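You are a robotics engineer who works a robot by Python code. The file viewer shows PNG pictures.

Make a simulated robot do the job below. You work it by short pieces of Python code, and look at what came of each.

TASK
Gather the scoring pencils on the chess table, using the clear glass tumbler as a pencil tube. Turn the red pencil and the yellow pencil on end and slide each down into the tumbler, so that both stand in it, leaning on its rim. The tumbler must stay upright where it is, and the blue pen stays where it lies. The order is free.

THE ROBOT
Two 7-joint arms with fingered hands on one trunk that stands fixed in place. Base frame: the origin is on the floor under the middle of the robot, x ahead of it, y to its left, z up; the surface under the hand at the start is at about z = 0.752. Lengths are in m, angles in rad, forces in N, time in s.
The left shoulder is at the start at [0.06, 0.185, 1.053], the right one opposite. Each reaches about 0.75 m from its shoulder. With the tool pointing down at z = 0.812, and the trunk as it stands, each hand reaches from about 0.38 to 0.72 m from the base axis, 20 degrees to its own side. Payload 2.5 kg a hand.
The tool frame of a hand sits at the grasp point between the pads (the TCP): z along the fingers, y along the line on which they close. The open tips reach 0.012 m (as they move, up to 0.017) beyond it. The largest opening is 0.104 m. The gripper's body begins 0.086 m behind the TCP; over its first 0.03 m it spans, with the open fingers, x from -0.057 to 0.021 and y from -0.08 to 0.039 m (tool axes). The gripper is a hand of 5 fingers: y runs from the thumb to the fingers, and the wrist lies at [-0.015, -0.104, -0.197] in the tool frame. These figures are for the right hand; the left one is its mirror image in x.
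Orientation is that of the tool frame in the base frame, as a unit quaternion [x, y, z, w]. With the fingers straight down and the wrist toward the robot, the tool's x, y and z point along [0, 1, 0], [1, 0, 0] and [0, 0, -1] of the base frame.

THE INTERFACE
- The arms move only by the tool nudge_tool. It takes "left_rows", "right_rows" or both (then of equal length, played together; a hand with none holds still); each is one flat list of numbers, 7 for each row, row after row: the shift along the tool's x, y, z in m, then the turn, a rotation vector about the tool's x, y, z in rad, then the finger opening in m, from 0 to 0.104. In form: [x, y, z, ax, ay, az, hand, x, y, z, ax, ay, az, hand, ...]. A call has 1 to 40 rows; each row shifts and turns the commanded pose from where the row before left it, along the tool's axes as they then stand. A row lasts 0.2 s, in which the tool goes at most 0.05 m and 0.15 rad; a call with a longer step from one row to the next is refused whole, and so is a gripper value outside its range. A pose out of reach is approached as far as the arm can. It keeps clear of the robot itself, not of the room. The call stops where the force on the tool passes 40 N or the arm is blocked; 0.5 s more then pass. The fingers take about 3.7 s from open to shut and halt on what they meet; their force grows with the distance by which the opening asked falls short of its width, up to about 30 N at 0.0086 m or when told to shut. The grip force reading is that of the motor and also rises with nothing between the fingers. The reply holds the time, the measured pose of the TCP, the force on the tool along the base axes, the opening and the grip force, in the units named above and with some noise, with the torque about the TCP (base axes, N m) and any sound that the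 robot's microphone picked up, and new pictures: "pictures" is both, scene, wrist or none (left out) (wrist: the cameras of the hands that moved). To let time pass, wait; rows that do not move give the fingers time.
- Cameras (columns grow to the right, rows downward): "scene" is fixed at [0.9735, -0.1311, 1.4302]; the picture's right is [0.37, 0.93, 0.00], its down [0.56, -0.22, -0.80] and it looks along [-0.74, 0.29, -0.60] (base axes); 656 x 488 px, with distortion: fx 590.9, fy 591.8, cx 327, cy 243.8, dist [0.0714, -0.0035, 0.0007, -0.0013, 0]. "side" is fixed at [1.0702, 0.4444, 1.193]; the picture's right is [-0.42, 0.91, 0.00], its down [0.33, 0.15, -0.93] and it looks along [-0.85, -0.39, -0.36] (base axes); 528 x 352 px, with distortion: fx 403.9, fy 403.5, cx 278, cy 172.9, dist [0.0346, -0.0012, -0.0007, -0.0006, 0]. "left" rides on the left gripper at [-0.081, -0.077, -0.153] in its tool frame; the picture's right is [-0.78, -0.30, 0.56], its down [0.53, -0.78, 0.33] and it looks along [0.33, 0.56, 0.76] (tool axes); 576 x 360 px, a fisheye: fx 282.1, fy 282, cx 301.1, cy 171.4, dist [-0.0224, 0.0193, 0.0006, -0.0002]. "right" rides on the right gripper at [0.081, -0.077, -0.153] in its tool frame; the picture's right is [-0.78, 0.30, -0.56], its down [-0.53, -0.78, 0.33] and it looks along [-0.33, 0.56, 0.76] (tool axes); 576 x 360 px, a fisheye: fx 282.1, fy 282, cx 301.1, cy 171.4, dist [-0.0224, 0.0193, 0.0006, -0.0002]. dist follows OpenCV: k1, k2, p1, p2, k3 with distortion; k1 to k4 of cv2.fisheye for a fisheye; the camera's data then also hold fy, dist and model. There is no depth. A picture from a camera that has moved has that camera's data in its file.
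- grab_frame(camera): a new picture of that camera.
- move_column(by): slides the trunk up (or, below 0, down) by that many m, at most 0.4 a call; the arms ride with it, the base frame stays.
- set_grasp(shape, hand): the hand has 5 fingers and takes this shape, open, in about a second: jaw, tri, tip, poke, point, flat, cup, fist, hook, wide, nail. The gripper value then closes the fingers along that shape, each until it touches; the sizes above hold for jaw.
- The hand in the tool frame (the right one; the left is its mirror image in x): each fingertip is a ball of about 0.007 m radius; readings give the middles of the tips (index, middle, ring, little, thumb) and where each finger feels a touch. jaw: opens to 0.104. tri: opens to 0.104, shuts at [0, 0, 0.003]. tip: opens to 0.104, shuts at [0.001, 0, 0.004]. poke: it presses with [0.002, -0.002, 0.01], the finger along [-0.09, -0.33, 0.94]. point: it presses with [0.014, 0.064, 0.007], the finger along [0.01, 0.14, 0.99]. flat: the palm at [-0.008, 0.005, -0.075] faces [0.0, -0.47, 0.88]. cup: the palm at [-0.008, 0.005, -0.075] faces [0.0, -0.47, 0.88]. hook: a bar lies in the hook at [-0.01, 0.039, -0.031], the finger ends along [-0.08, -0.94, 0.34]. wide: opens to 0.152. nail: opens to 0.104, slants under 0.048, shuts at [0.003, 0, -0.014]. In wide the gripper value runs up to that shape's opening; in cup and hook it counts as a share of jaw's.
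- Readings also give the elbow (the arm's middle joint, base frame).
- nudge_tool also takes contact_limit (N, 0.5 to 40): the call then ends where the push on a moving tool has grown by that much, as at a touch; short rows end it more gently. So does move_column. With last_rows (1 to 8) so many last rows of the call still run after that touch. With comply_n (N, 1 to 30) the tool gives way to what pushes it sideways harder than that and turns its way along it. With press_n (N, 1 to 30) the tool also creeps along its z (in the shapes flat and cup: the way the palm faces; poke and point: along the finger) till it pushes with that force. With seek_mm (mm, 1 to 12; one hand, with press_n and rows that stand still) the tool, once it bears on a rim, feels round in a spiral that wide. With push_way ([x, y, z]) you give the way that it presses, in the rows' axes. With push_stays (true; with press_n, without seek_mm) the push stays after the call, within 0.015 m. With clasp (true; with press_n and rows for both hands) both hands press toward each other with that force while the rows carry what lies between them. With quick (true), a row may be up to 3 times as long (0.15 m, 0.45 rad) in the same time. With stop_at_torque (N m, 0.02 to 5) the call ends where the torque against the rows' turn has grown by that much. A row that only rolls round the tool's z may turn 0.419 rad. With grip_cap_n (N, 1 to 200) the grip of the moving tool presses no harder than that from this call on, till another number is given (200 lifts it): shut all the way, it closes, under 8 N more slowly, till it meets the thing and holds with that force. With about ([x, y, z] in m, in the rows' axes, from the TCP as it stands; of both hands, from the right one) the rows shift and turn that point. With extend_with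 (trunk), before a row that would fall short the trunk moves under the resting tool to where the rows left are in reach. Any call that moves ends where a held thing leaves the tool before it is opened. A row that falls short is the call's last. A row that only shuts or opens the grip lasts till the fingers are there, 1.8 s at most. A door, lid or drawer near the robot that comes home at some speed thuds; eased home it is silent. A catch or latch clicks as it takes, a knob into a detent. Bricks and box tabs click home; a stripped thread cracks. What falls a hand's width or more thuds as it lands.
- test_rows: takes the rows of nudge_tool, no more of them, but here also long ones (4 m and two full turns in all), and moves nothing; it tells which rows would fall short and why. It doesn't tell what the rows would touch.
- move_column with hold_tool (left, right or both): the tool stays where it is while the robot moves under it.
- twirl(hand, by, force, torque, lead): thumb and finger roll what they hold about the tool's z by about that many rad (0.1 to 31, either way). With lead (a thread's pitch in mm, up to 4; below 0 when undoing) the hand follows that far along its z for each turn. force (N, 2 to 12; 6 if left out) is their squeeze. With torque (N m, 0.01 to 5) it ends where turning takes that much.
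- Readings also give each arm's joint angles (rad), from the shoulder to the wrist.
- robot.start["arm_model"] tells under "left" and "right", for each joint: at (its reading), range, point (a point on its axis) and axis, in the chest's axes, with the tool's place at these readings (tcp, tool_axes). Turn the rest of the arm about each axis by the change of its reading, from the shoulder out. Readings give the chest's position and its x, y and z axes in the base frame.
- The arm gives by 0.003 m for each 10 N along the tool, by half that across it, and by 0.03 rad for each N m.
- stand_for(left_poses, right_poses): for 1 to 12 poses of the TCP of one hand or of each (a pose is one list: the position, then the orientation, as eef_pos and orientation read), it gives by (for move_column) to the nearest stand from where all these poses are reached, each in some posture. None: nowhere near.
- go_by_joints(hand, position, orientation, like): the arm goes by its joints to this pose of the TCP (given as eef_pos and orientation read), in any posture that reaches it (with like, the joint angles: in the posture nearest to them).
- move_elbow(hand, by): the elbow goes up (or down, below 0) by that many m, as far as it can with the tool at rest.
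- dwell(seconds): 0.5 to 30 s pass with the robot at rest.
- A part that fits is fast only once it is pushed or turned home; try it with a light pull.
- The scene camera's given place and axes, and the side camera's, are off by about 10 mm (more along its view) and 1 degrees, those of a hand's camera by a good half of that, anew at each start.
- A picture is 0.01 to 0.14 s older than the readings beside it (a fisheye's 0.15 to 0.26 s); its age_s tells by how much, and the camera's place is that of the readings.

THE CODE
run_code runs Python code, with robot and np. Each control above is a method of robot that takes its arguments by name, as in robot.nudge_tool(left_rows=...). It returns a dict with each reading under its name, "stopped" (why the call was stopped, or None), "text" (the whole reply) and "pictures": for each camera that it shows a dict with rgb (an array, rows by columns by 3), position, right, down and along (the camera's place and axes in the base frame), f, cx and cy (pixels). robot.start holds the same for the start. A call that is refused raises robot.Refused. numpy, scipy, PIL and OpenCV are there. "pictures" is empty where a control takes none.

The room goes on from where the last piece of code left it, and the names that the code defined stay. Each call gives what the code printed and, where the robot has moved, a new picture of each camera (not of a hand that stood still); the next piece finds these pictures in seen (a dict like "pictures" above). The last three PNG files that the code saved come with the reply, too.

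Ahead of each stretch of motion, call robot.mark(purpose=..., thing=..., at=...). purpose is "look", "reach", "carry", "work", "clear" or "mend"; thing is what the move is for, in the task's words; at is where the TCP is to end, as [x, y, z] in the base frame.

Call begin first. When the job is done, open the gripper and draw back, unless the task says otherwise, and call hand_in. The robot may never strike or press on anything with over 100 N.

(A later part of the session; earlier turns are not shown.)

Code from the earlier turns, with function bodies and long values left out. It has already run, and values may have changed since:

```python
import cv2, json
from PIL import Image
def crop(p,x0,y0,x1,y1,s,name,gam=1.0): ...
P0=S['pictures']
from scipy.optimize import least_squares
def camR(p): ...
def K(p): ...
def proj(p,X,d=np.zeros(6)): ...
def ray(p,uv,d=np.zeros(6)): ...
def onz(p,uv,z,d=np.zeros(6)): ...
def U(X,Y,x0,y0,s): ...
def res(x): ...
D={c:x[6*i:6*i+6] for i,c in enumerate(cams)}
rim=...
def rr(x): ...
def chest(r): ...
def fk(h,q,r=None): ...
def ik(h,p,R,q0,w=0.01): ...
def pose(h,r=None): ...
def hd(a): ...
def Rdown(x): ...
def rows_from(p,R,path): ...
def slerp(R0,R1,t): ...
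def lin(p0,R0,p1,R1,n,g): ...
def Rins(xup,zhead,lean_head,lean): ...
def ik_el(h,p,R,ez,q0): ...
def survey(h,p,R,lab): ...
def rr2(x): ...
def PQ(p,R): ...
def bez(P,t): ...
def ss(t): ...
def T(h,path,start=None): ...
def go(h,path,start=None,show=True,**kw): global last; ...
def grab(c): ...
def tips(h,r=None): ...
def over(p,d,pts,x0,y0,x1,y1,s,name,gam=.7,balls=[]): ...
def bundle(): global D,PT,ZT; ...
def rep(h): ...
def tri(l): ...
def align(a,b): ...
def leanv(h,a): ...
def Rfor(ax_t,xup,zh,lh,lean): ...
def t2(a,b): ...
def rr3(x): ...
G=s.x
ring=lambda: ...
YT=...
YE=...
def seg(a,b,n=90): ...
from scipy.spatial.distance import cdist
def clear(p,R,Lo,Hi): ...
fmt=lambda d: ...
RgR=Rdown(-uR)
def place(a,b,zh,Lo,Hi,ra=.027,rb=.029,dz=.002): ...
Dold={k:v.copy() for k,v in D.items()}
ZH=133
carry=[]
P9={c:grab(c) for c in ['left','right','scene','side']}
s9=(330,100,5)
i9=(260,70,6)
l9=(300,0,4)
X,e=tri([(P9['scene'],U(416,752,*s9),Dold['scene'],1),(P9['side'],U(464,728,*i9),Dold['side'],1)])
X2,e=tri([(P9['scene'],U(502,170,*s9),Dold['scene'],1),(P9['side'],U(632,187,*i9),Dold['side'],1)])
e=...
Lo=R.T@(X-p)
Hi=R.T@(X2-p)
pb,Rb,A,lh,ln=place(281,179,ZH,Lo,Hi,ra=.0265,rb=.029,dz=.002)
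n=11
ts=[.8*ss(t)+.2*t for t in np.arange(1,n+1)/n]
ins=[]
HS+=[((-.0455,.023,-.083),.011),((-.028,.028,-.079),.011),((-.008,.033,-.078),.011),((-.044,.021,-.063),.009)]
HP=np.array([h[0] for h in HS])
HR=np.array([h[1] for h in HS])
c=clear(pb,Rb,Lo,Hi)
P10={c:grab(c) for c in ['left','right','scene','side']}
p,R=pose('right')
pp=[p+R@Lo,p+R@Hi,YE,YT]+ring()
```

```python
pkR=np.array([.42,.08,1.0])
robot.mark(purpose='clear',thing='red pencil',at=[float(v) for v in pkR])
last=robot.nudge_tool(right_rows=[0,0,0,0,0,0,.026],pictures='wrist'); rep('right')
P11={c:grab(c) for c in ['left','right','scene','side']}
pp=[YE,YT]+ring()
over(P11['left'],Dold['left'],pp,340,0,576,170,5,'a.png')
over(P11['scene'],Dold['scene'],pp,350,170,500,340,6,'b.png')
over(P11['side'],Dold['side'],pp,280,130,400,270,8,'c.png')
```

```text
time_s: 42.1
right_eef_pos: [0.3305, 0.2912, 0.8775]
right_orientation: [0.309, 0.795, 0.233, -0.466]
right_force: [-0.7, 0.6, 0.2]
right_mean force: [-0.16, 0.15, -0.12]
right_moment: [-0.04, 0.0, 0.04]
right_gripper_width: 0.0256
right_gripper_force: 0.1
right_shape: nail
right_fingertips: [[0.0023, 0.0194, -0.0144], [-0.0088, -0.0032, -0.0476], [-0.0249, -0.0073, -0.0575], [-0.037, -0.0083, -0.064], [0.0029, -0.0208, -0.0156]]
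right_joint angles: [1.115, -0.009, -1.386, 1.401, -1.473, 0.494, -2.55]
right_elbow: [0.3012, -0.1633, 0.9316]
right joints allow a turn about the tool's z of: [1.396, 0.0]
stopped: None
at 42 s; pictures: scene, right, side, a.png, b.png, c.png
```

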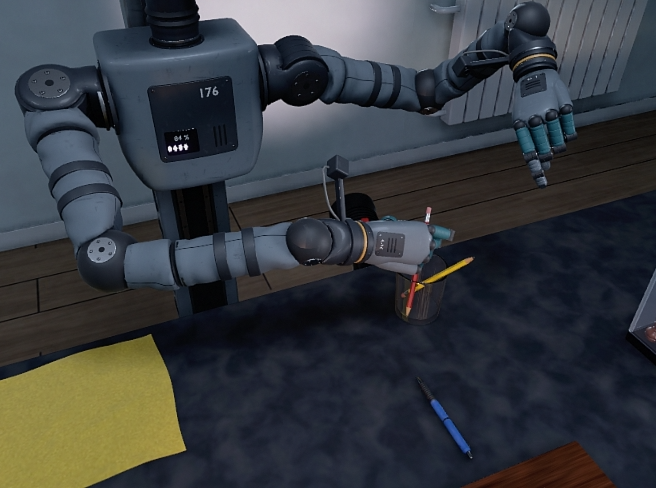

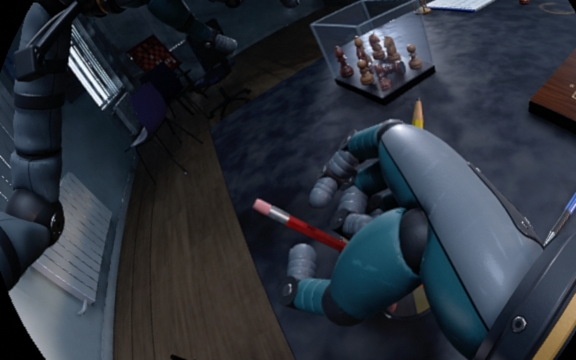

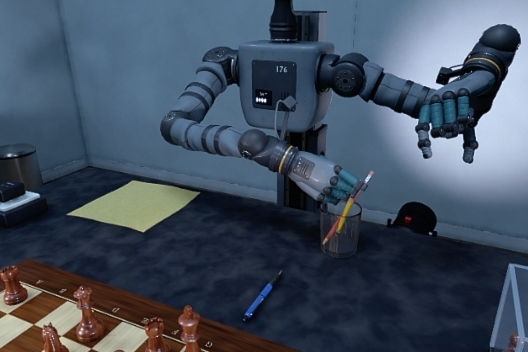

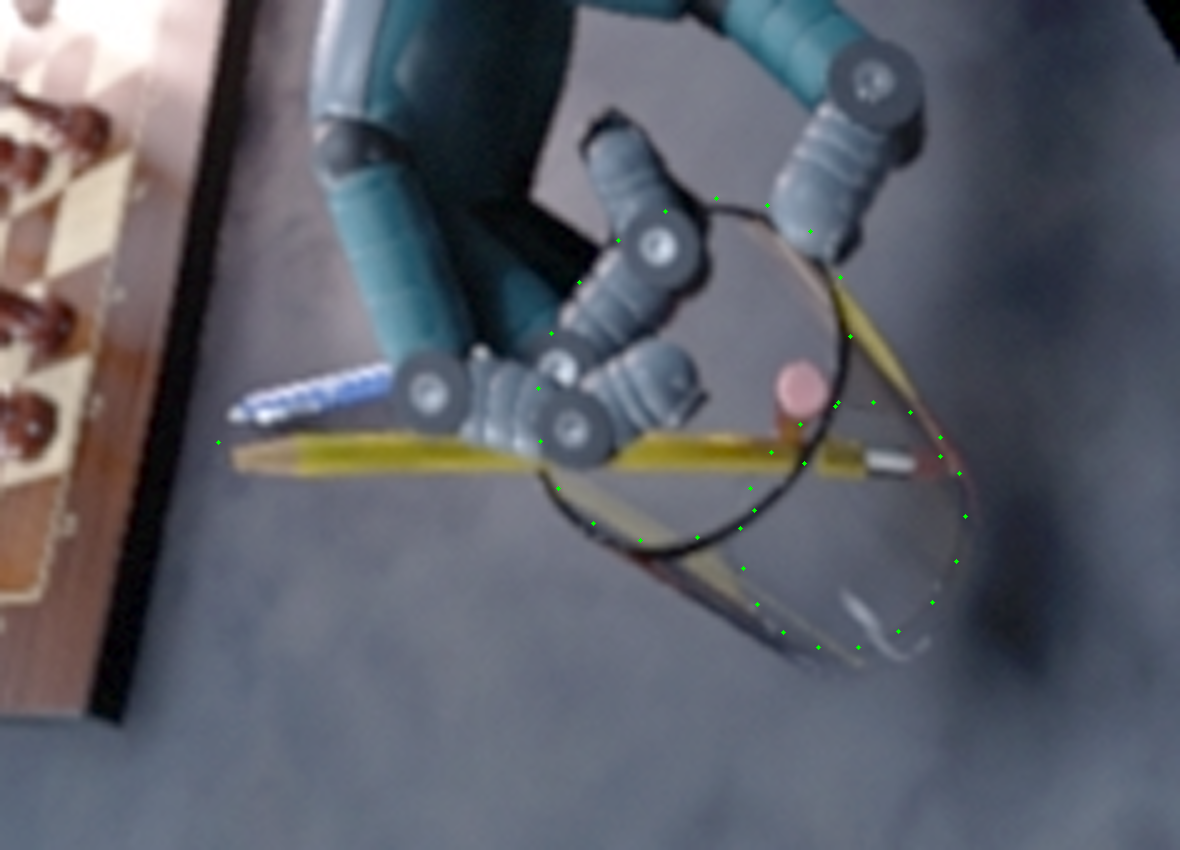

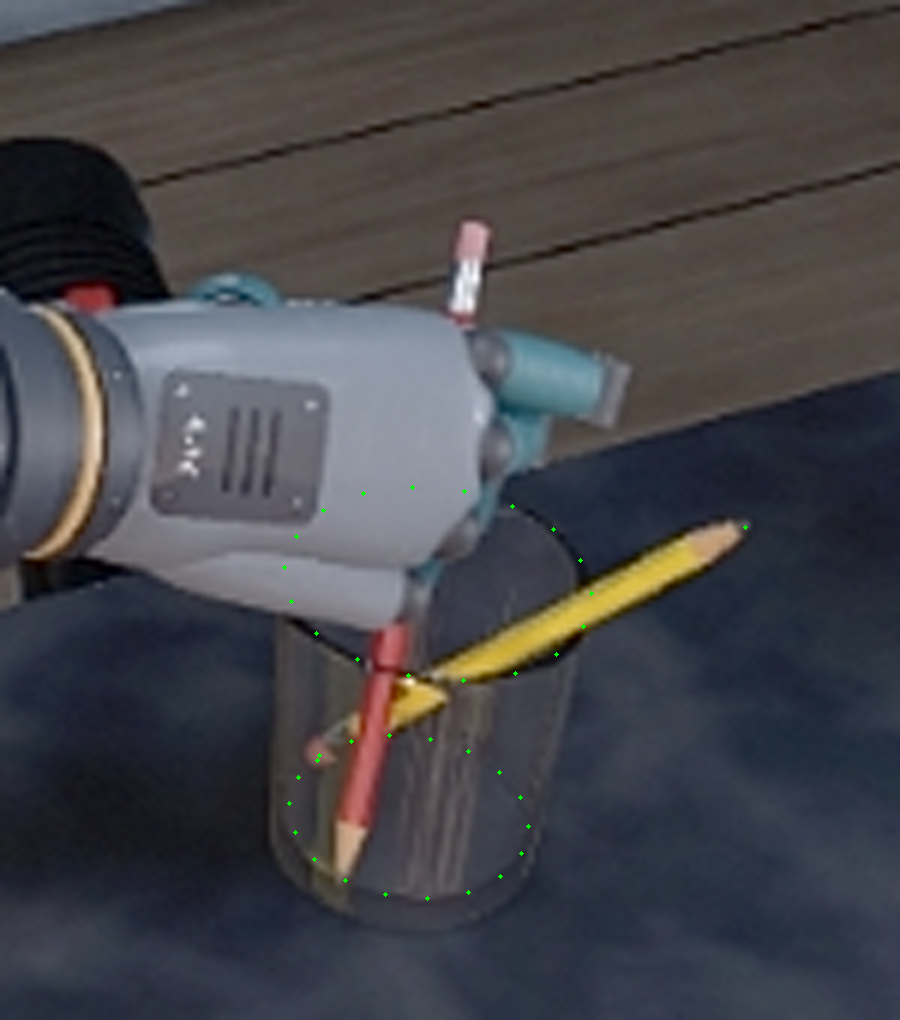

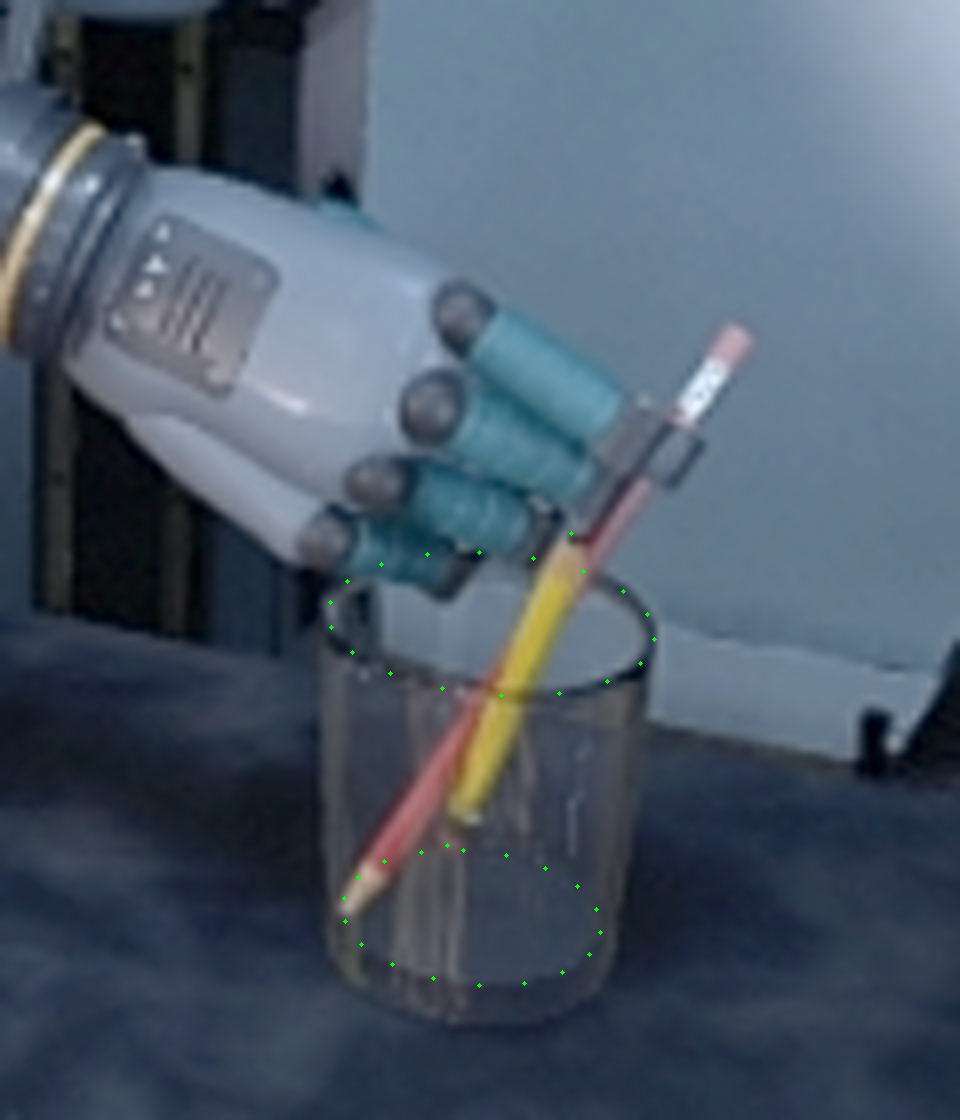

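```python
p,R=pose('right')
RT,_=tri([(P11['scene'],U(342,884,350,170,6),Dold['scene'],1),(P11['side'],U(339,921,280,130,8),Dold['side'],1)])
RE,_=tri([(P11['scene'],U(476,224,350,170,6),Dold['scene'],1),(P11['side'],U(744,329,280,130,8),Dold['side'],1)])
Rk=slerp(R,RgR,.35)
n=12; ts=[.7*ss(t)+.3*t for t in np.arange(1,n+1)/n]
ret=[(bez([p,p+hd(298)*.04+[0,0,.04],[.40,.16,.98],pkR],t),slerp(R,Rk,ss((t-.2)/.8)),.026 if t<.35 else .07) for t in ts]
cl=[]
for q,Rr,_ in ret:
    c=clear(q,Rr,Lo,Hi); cl.append([c['h_rim'],c['h_yel'],(cdist(HP@Rr.T+q,seg(RT,RE)).min(1)-HR).min()-.004])
print(np.round(cl,3)); assert np.min(cl)>.008
r=T('right',ret); print(r); assert r.startswith('every')
robot.mark(purpose='clear',thing='red pencil',at=[float(v) for v in pkR])
go('right',ret)
P12={c:grab(c) for c in ['left','right','scene','side']}
over(P12['left'],Dold['left'],[],370,20,560,150,6,'a.png')
over(P12['scene'],Dold['scene'],[],370,190,490,340,7,'b.png')
over(P12['side'],Dold['side'],[],300,155,400,270,9,'c.png')
```

```text
[[0.015 0.023 0.019]
 [0.019 0.03  0.029]
 [0.028 0.041 0.046]
 [0.047 0.056 0.068]
 [0.074 0.076 0.095]
 [0.102 0.097 0.126]
 [0.13  0.123 0.156]
 [0.154 0.149 0.185]
 [0.175 0.174 0.211]
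 [0.193 0.194 0.232]
 [0.207 0.21  0.247]
 [0.215 0.219 0.256]]
every row is in reach
time_s: 45.0
right_eef_pos: [0.4193, 0.0791, 1.0003]
right_orientation: [0.298, 0.887, 0.159, -0.316]
right_force: [0.5, 0.3, 0.3]
right_moment: [-0.02, -0.03, 0.01]
right_gripper_width: 0.0709
right_gripper_force: 0.1
right_shape: nail
right_fingertips: [[0.0004, 0.042, 0.0021], [-0.0088, -0.0032, -0.0476], [-0.0244, -0.0072, -0.0564], [-0.0365, -0.0081, -0.0615], [-0.0002, -0.0436, 0.0019]]
right_joint angles: [1.459, 0.463, -1.093, 1.518, -1.19, 1.124, -2.817]
right_elbow: [0.3074, -0.2882, 1.0284]
right joints allow a turn about the tool's z of: [2.094, -0.175]
trunk travel left (down, up): [-0.602, 0.248]
chest position: [0.0034, 0.0025, 1.0479]
stopped: None aim [0.42 0.08 1.  ]
at 45 s; pictures: scene, right, side, a.png, b.png, c.png
```

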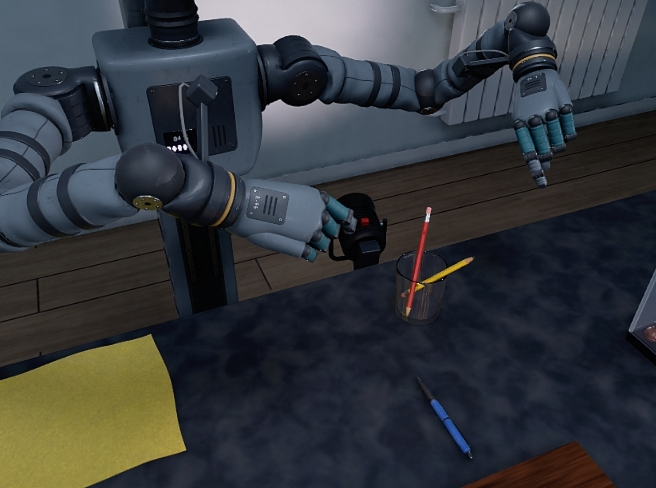

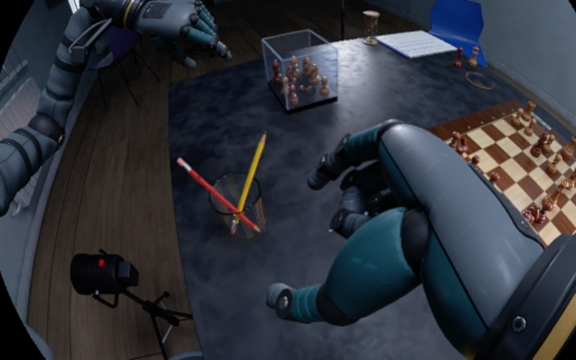

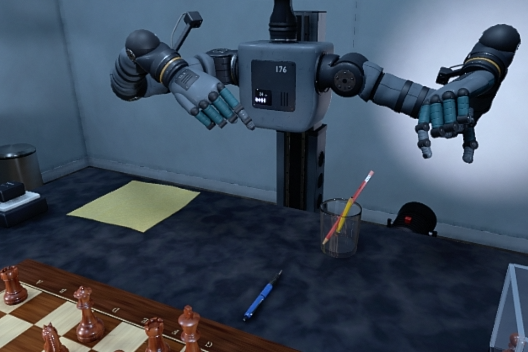

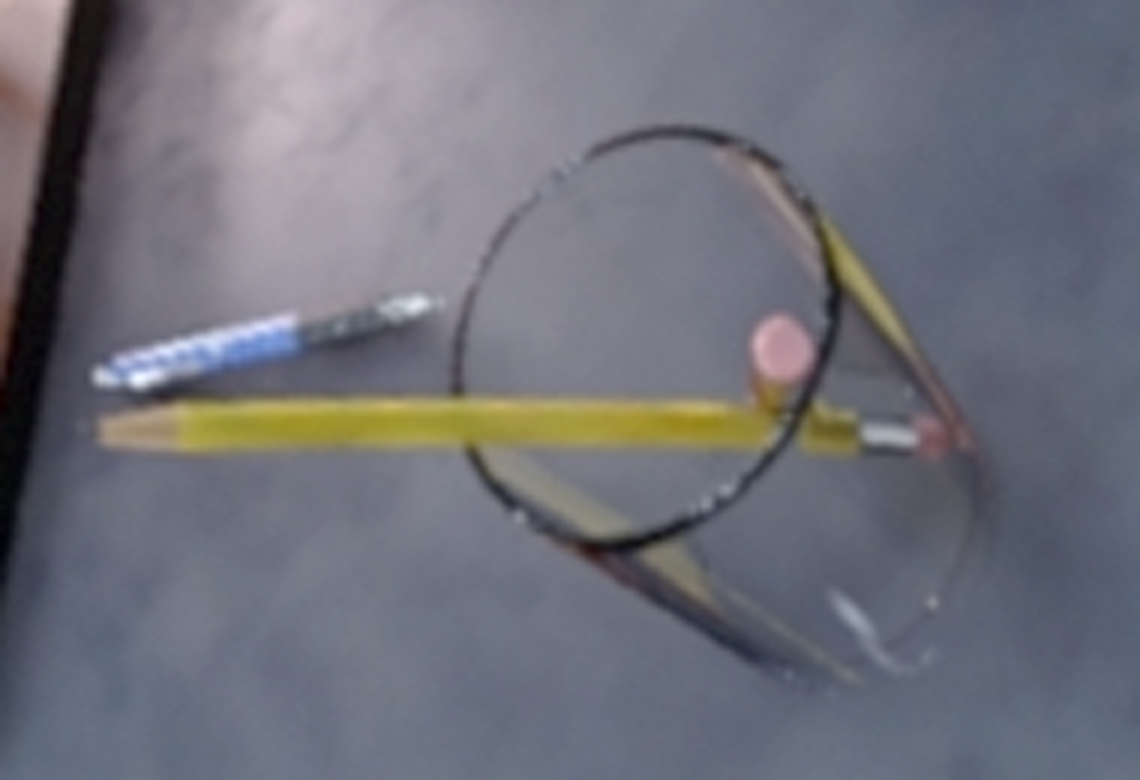

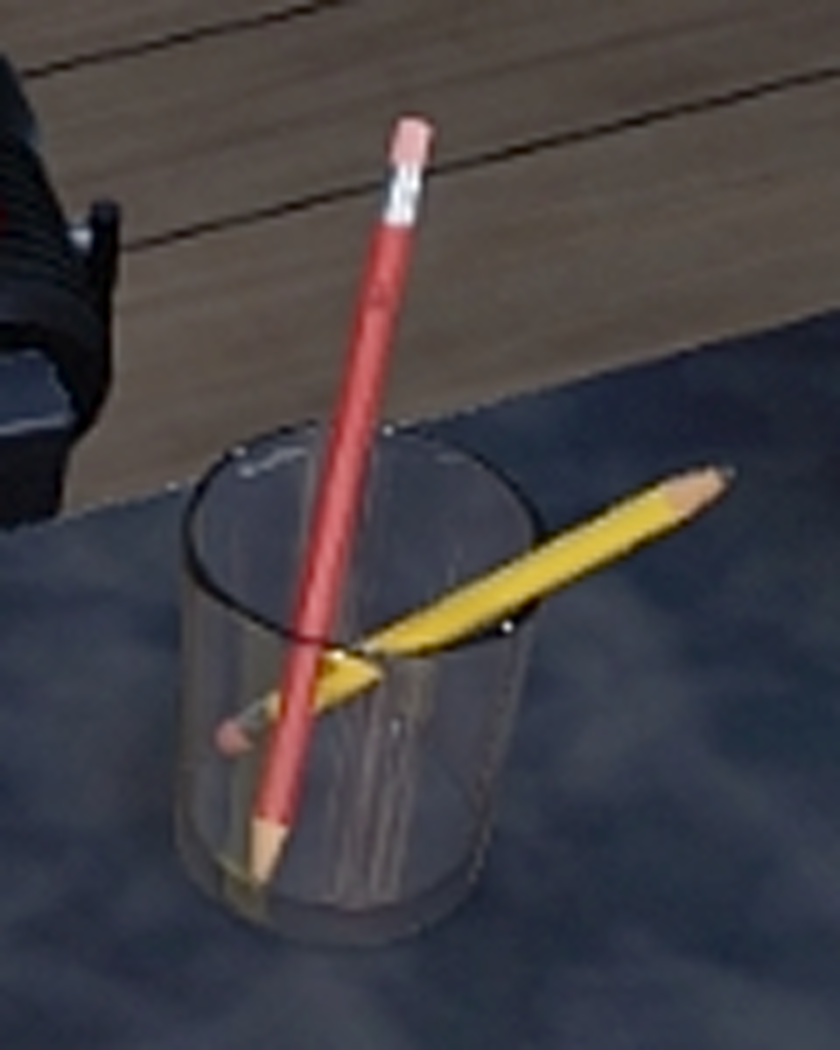

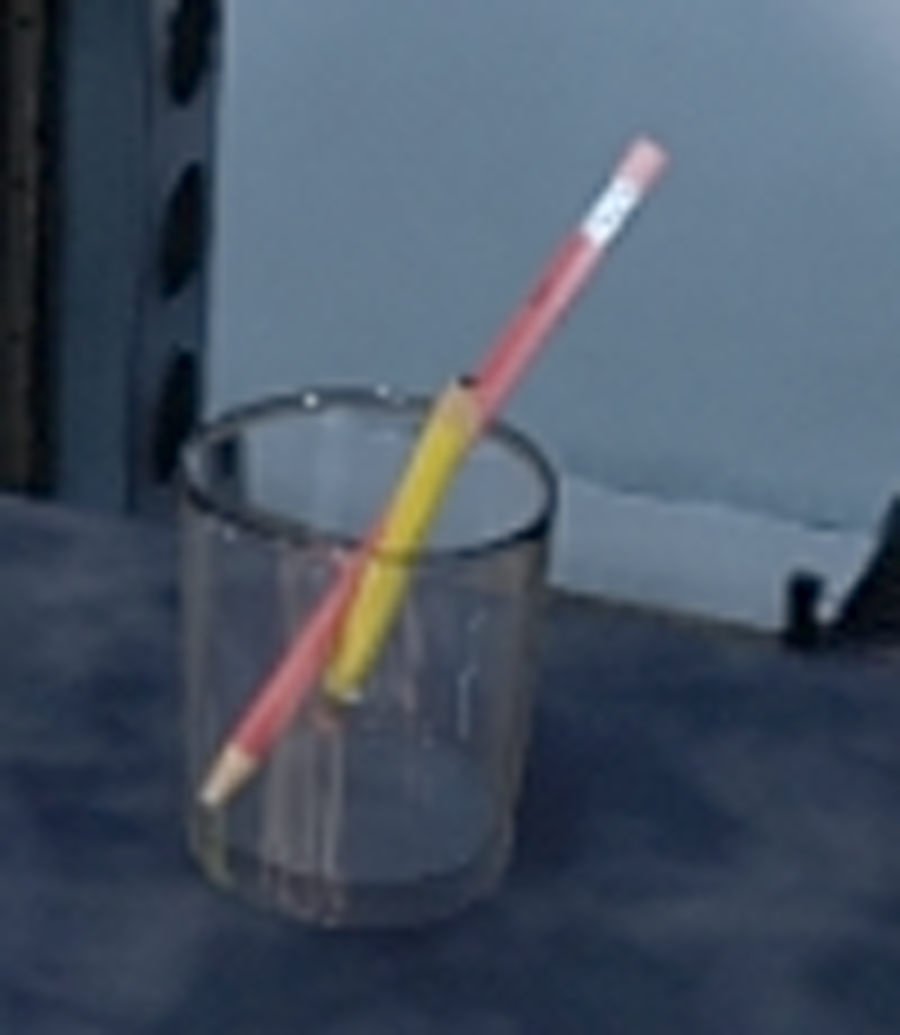

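```python
a=(370,190,7); b=(300,155,9); l=(370,20,6)
def t3(u,v,w=None):
    L=[(P12['scene'],U(*u,*a),Dold['scene'],1),(P12['side'],U(*v,*b),Dold['side'],1)]
    return tri(L)[0]
# rim from the same two cameras
rim2={k:rim[k] for k in ['scene','side']}
g=least_squares(lambda x:[np.linalg.norm(onz(P0[c],uv,x[2],Dold[c])[:2]-x[:2])-x[3] for c,ll in rim2.items() for uv in ll],G).x; print(g.round(4))
RM=np.array([np.r_[g[:2],g[2]]+hd(q)*g[3] for q in range(360)])
ends={'red':(t3((259,895),(200,815)),t3((414,122),(653,146))),'yellow':(t3((226,743),(328,718)),t3((738,468),(468,377)))}
for k,(lo,hi) in ends.items():
    d=hi-lo; print(k,'foot',lo.round(4),'r',np.linalg.norm(lo[:2]-g[:2]).round(4),'len',np.linalg.norm(d).round(3),'lean',np.degrees(np.arccos(d[2]/np.linalg.norm(d))).round(1),'axis to rim line',cdist(seg(lo,hi,400),RM).min().round(4))
print('between',cdist(seg(*ends['red'],400),seg(*ends['yellow'],400)).min())
im=np.hstack([P0['scene']['rgb'][200:470,380:490],P12['scene']['rgb'][200:470,380:490]])
Image.fromarray(cv2.resize((255*(im/255.)**.7).astype(np.uint8),None,fx=4,fy=4,interpolation=cv2.INTER_CUBIC)).save('a.png')
over(P12['right'],D['right'],[],165,120,285,250,8,'b.png',gam=.6)
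av=np.mean([grab('left')['rgb'].astype(float) for _ in range(4)],0); q=dict(P12['left']); q['rgb']=av
over(q,D['left'],[],480,55,525,105,20,'c.png',gam=.6)
```

```text
[0.3771 0.2694 0.8439 0.0393]
red foot [0.395  0.2408 0.7612] r 0.0338 len 0.178 lean 37.0 axis to rim line 0.0061
yellow foot [0.3501 0.256  0.7652] r 0.0302 len 0.179 lean 38.7 axis to rim line 0.005
between 0.008032093265107459
at 45 s; pictures: a.png, b.png, c.png
```

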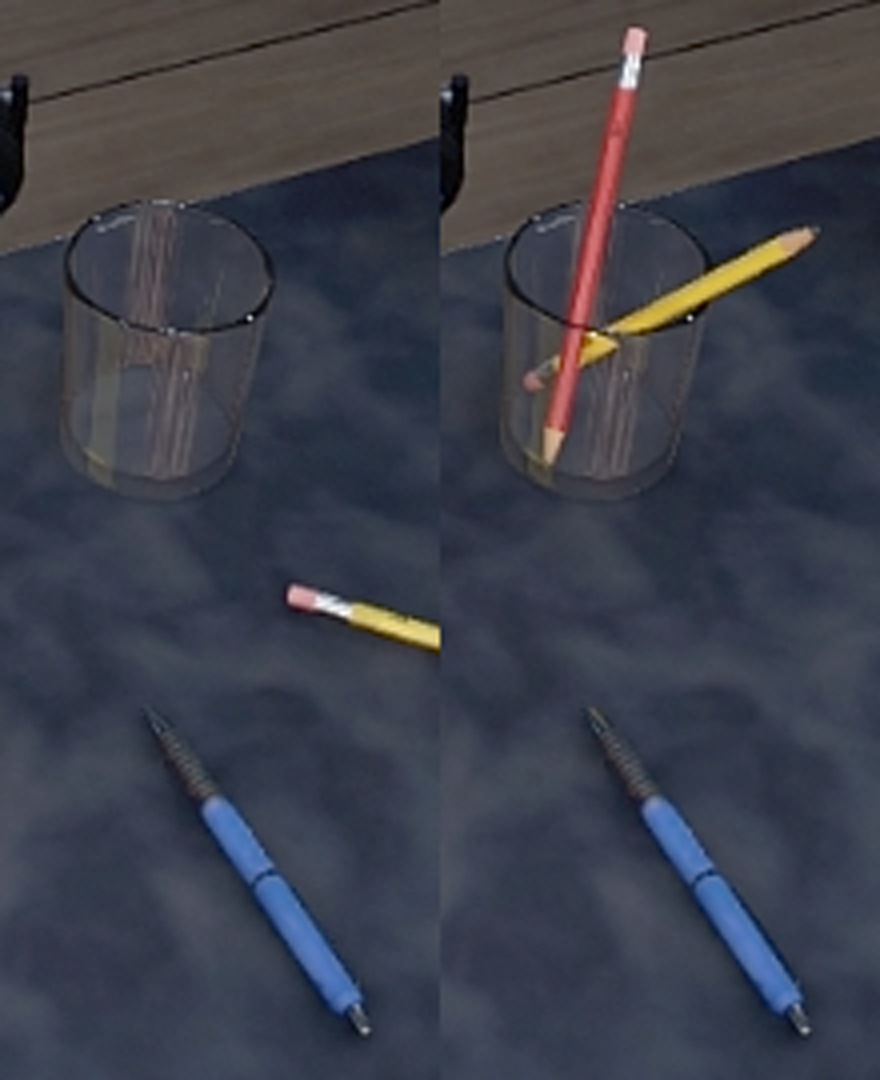

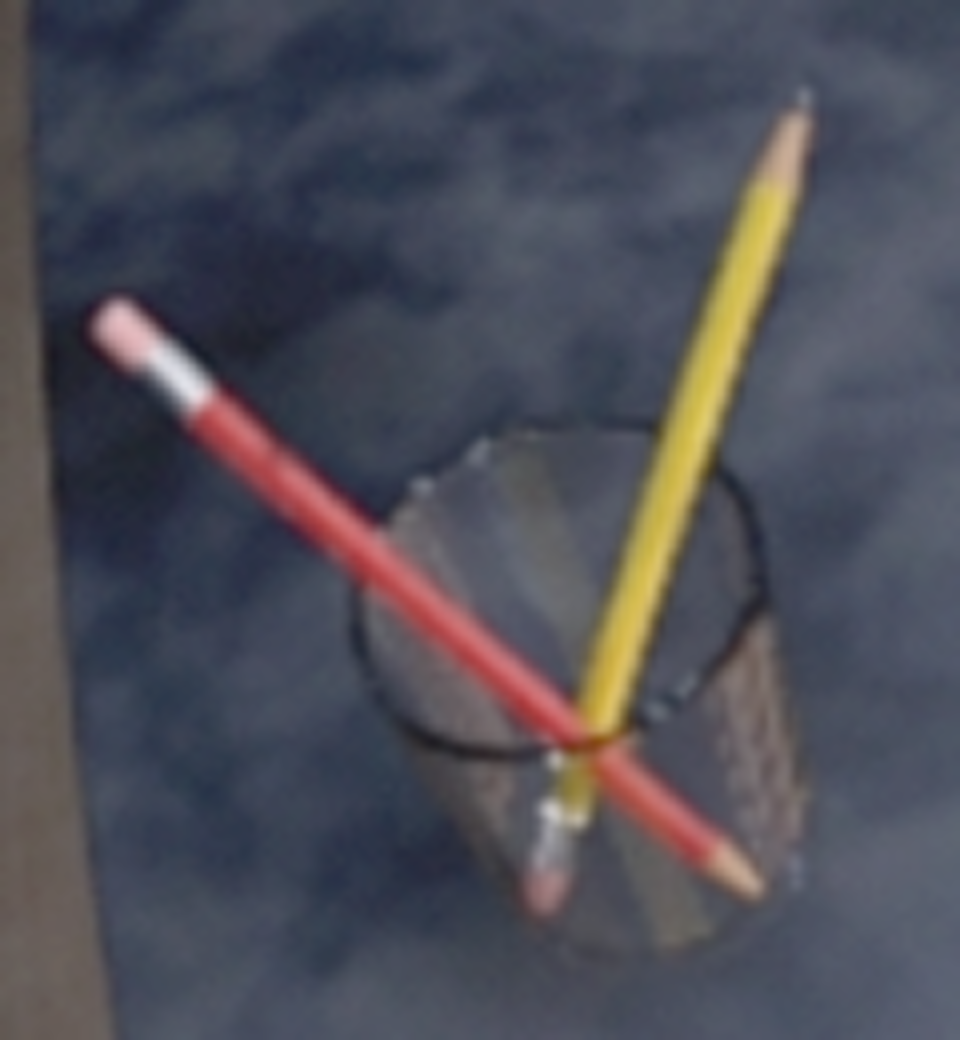

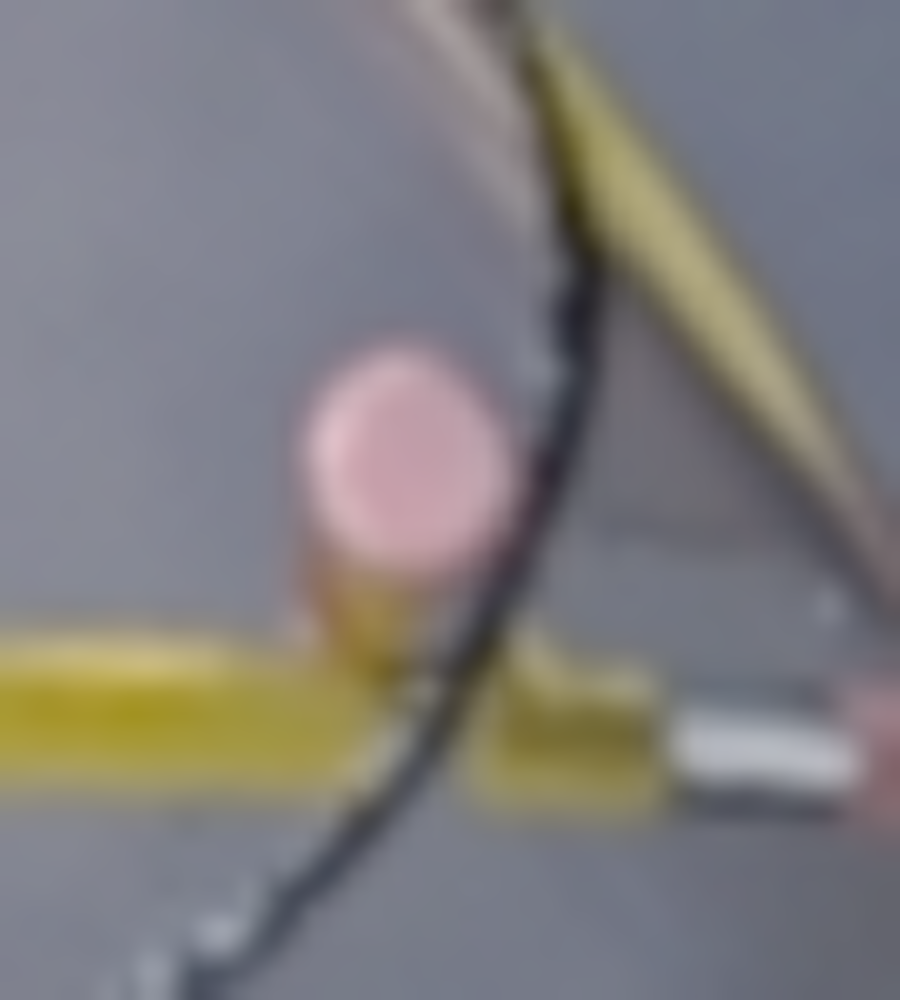

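Request:
hand_in()

```text
Handed in.
```

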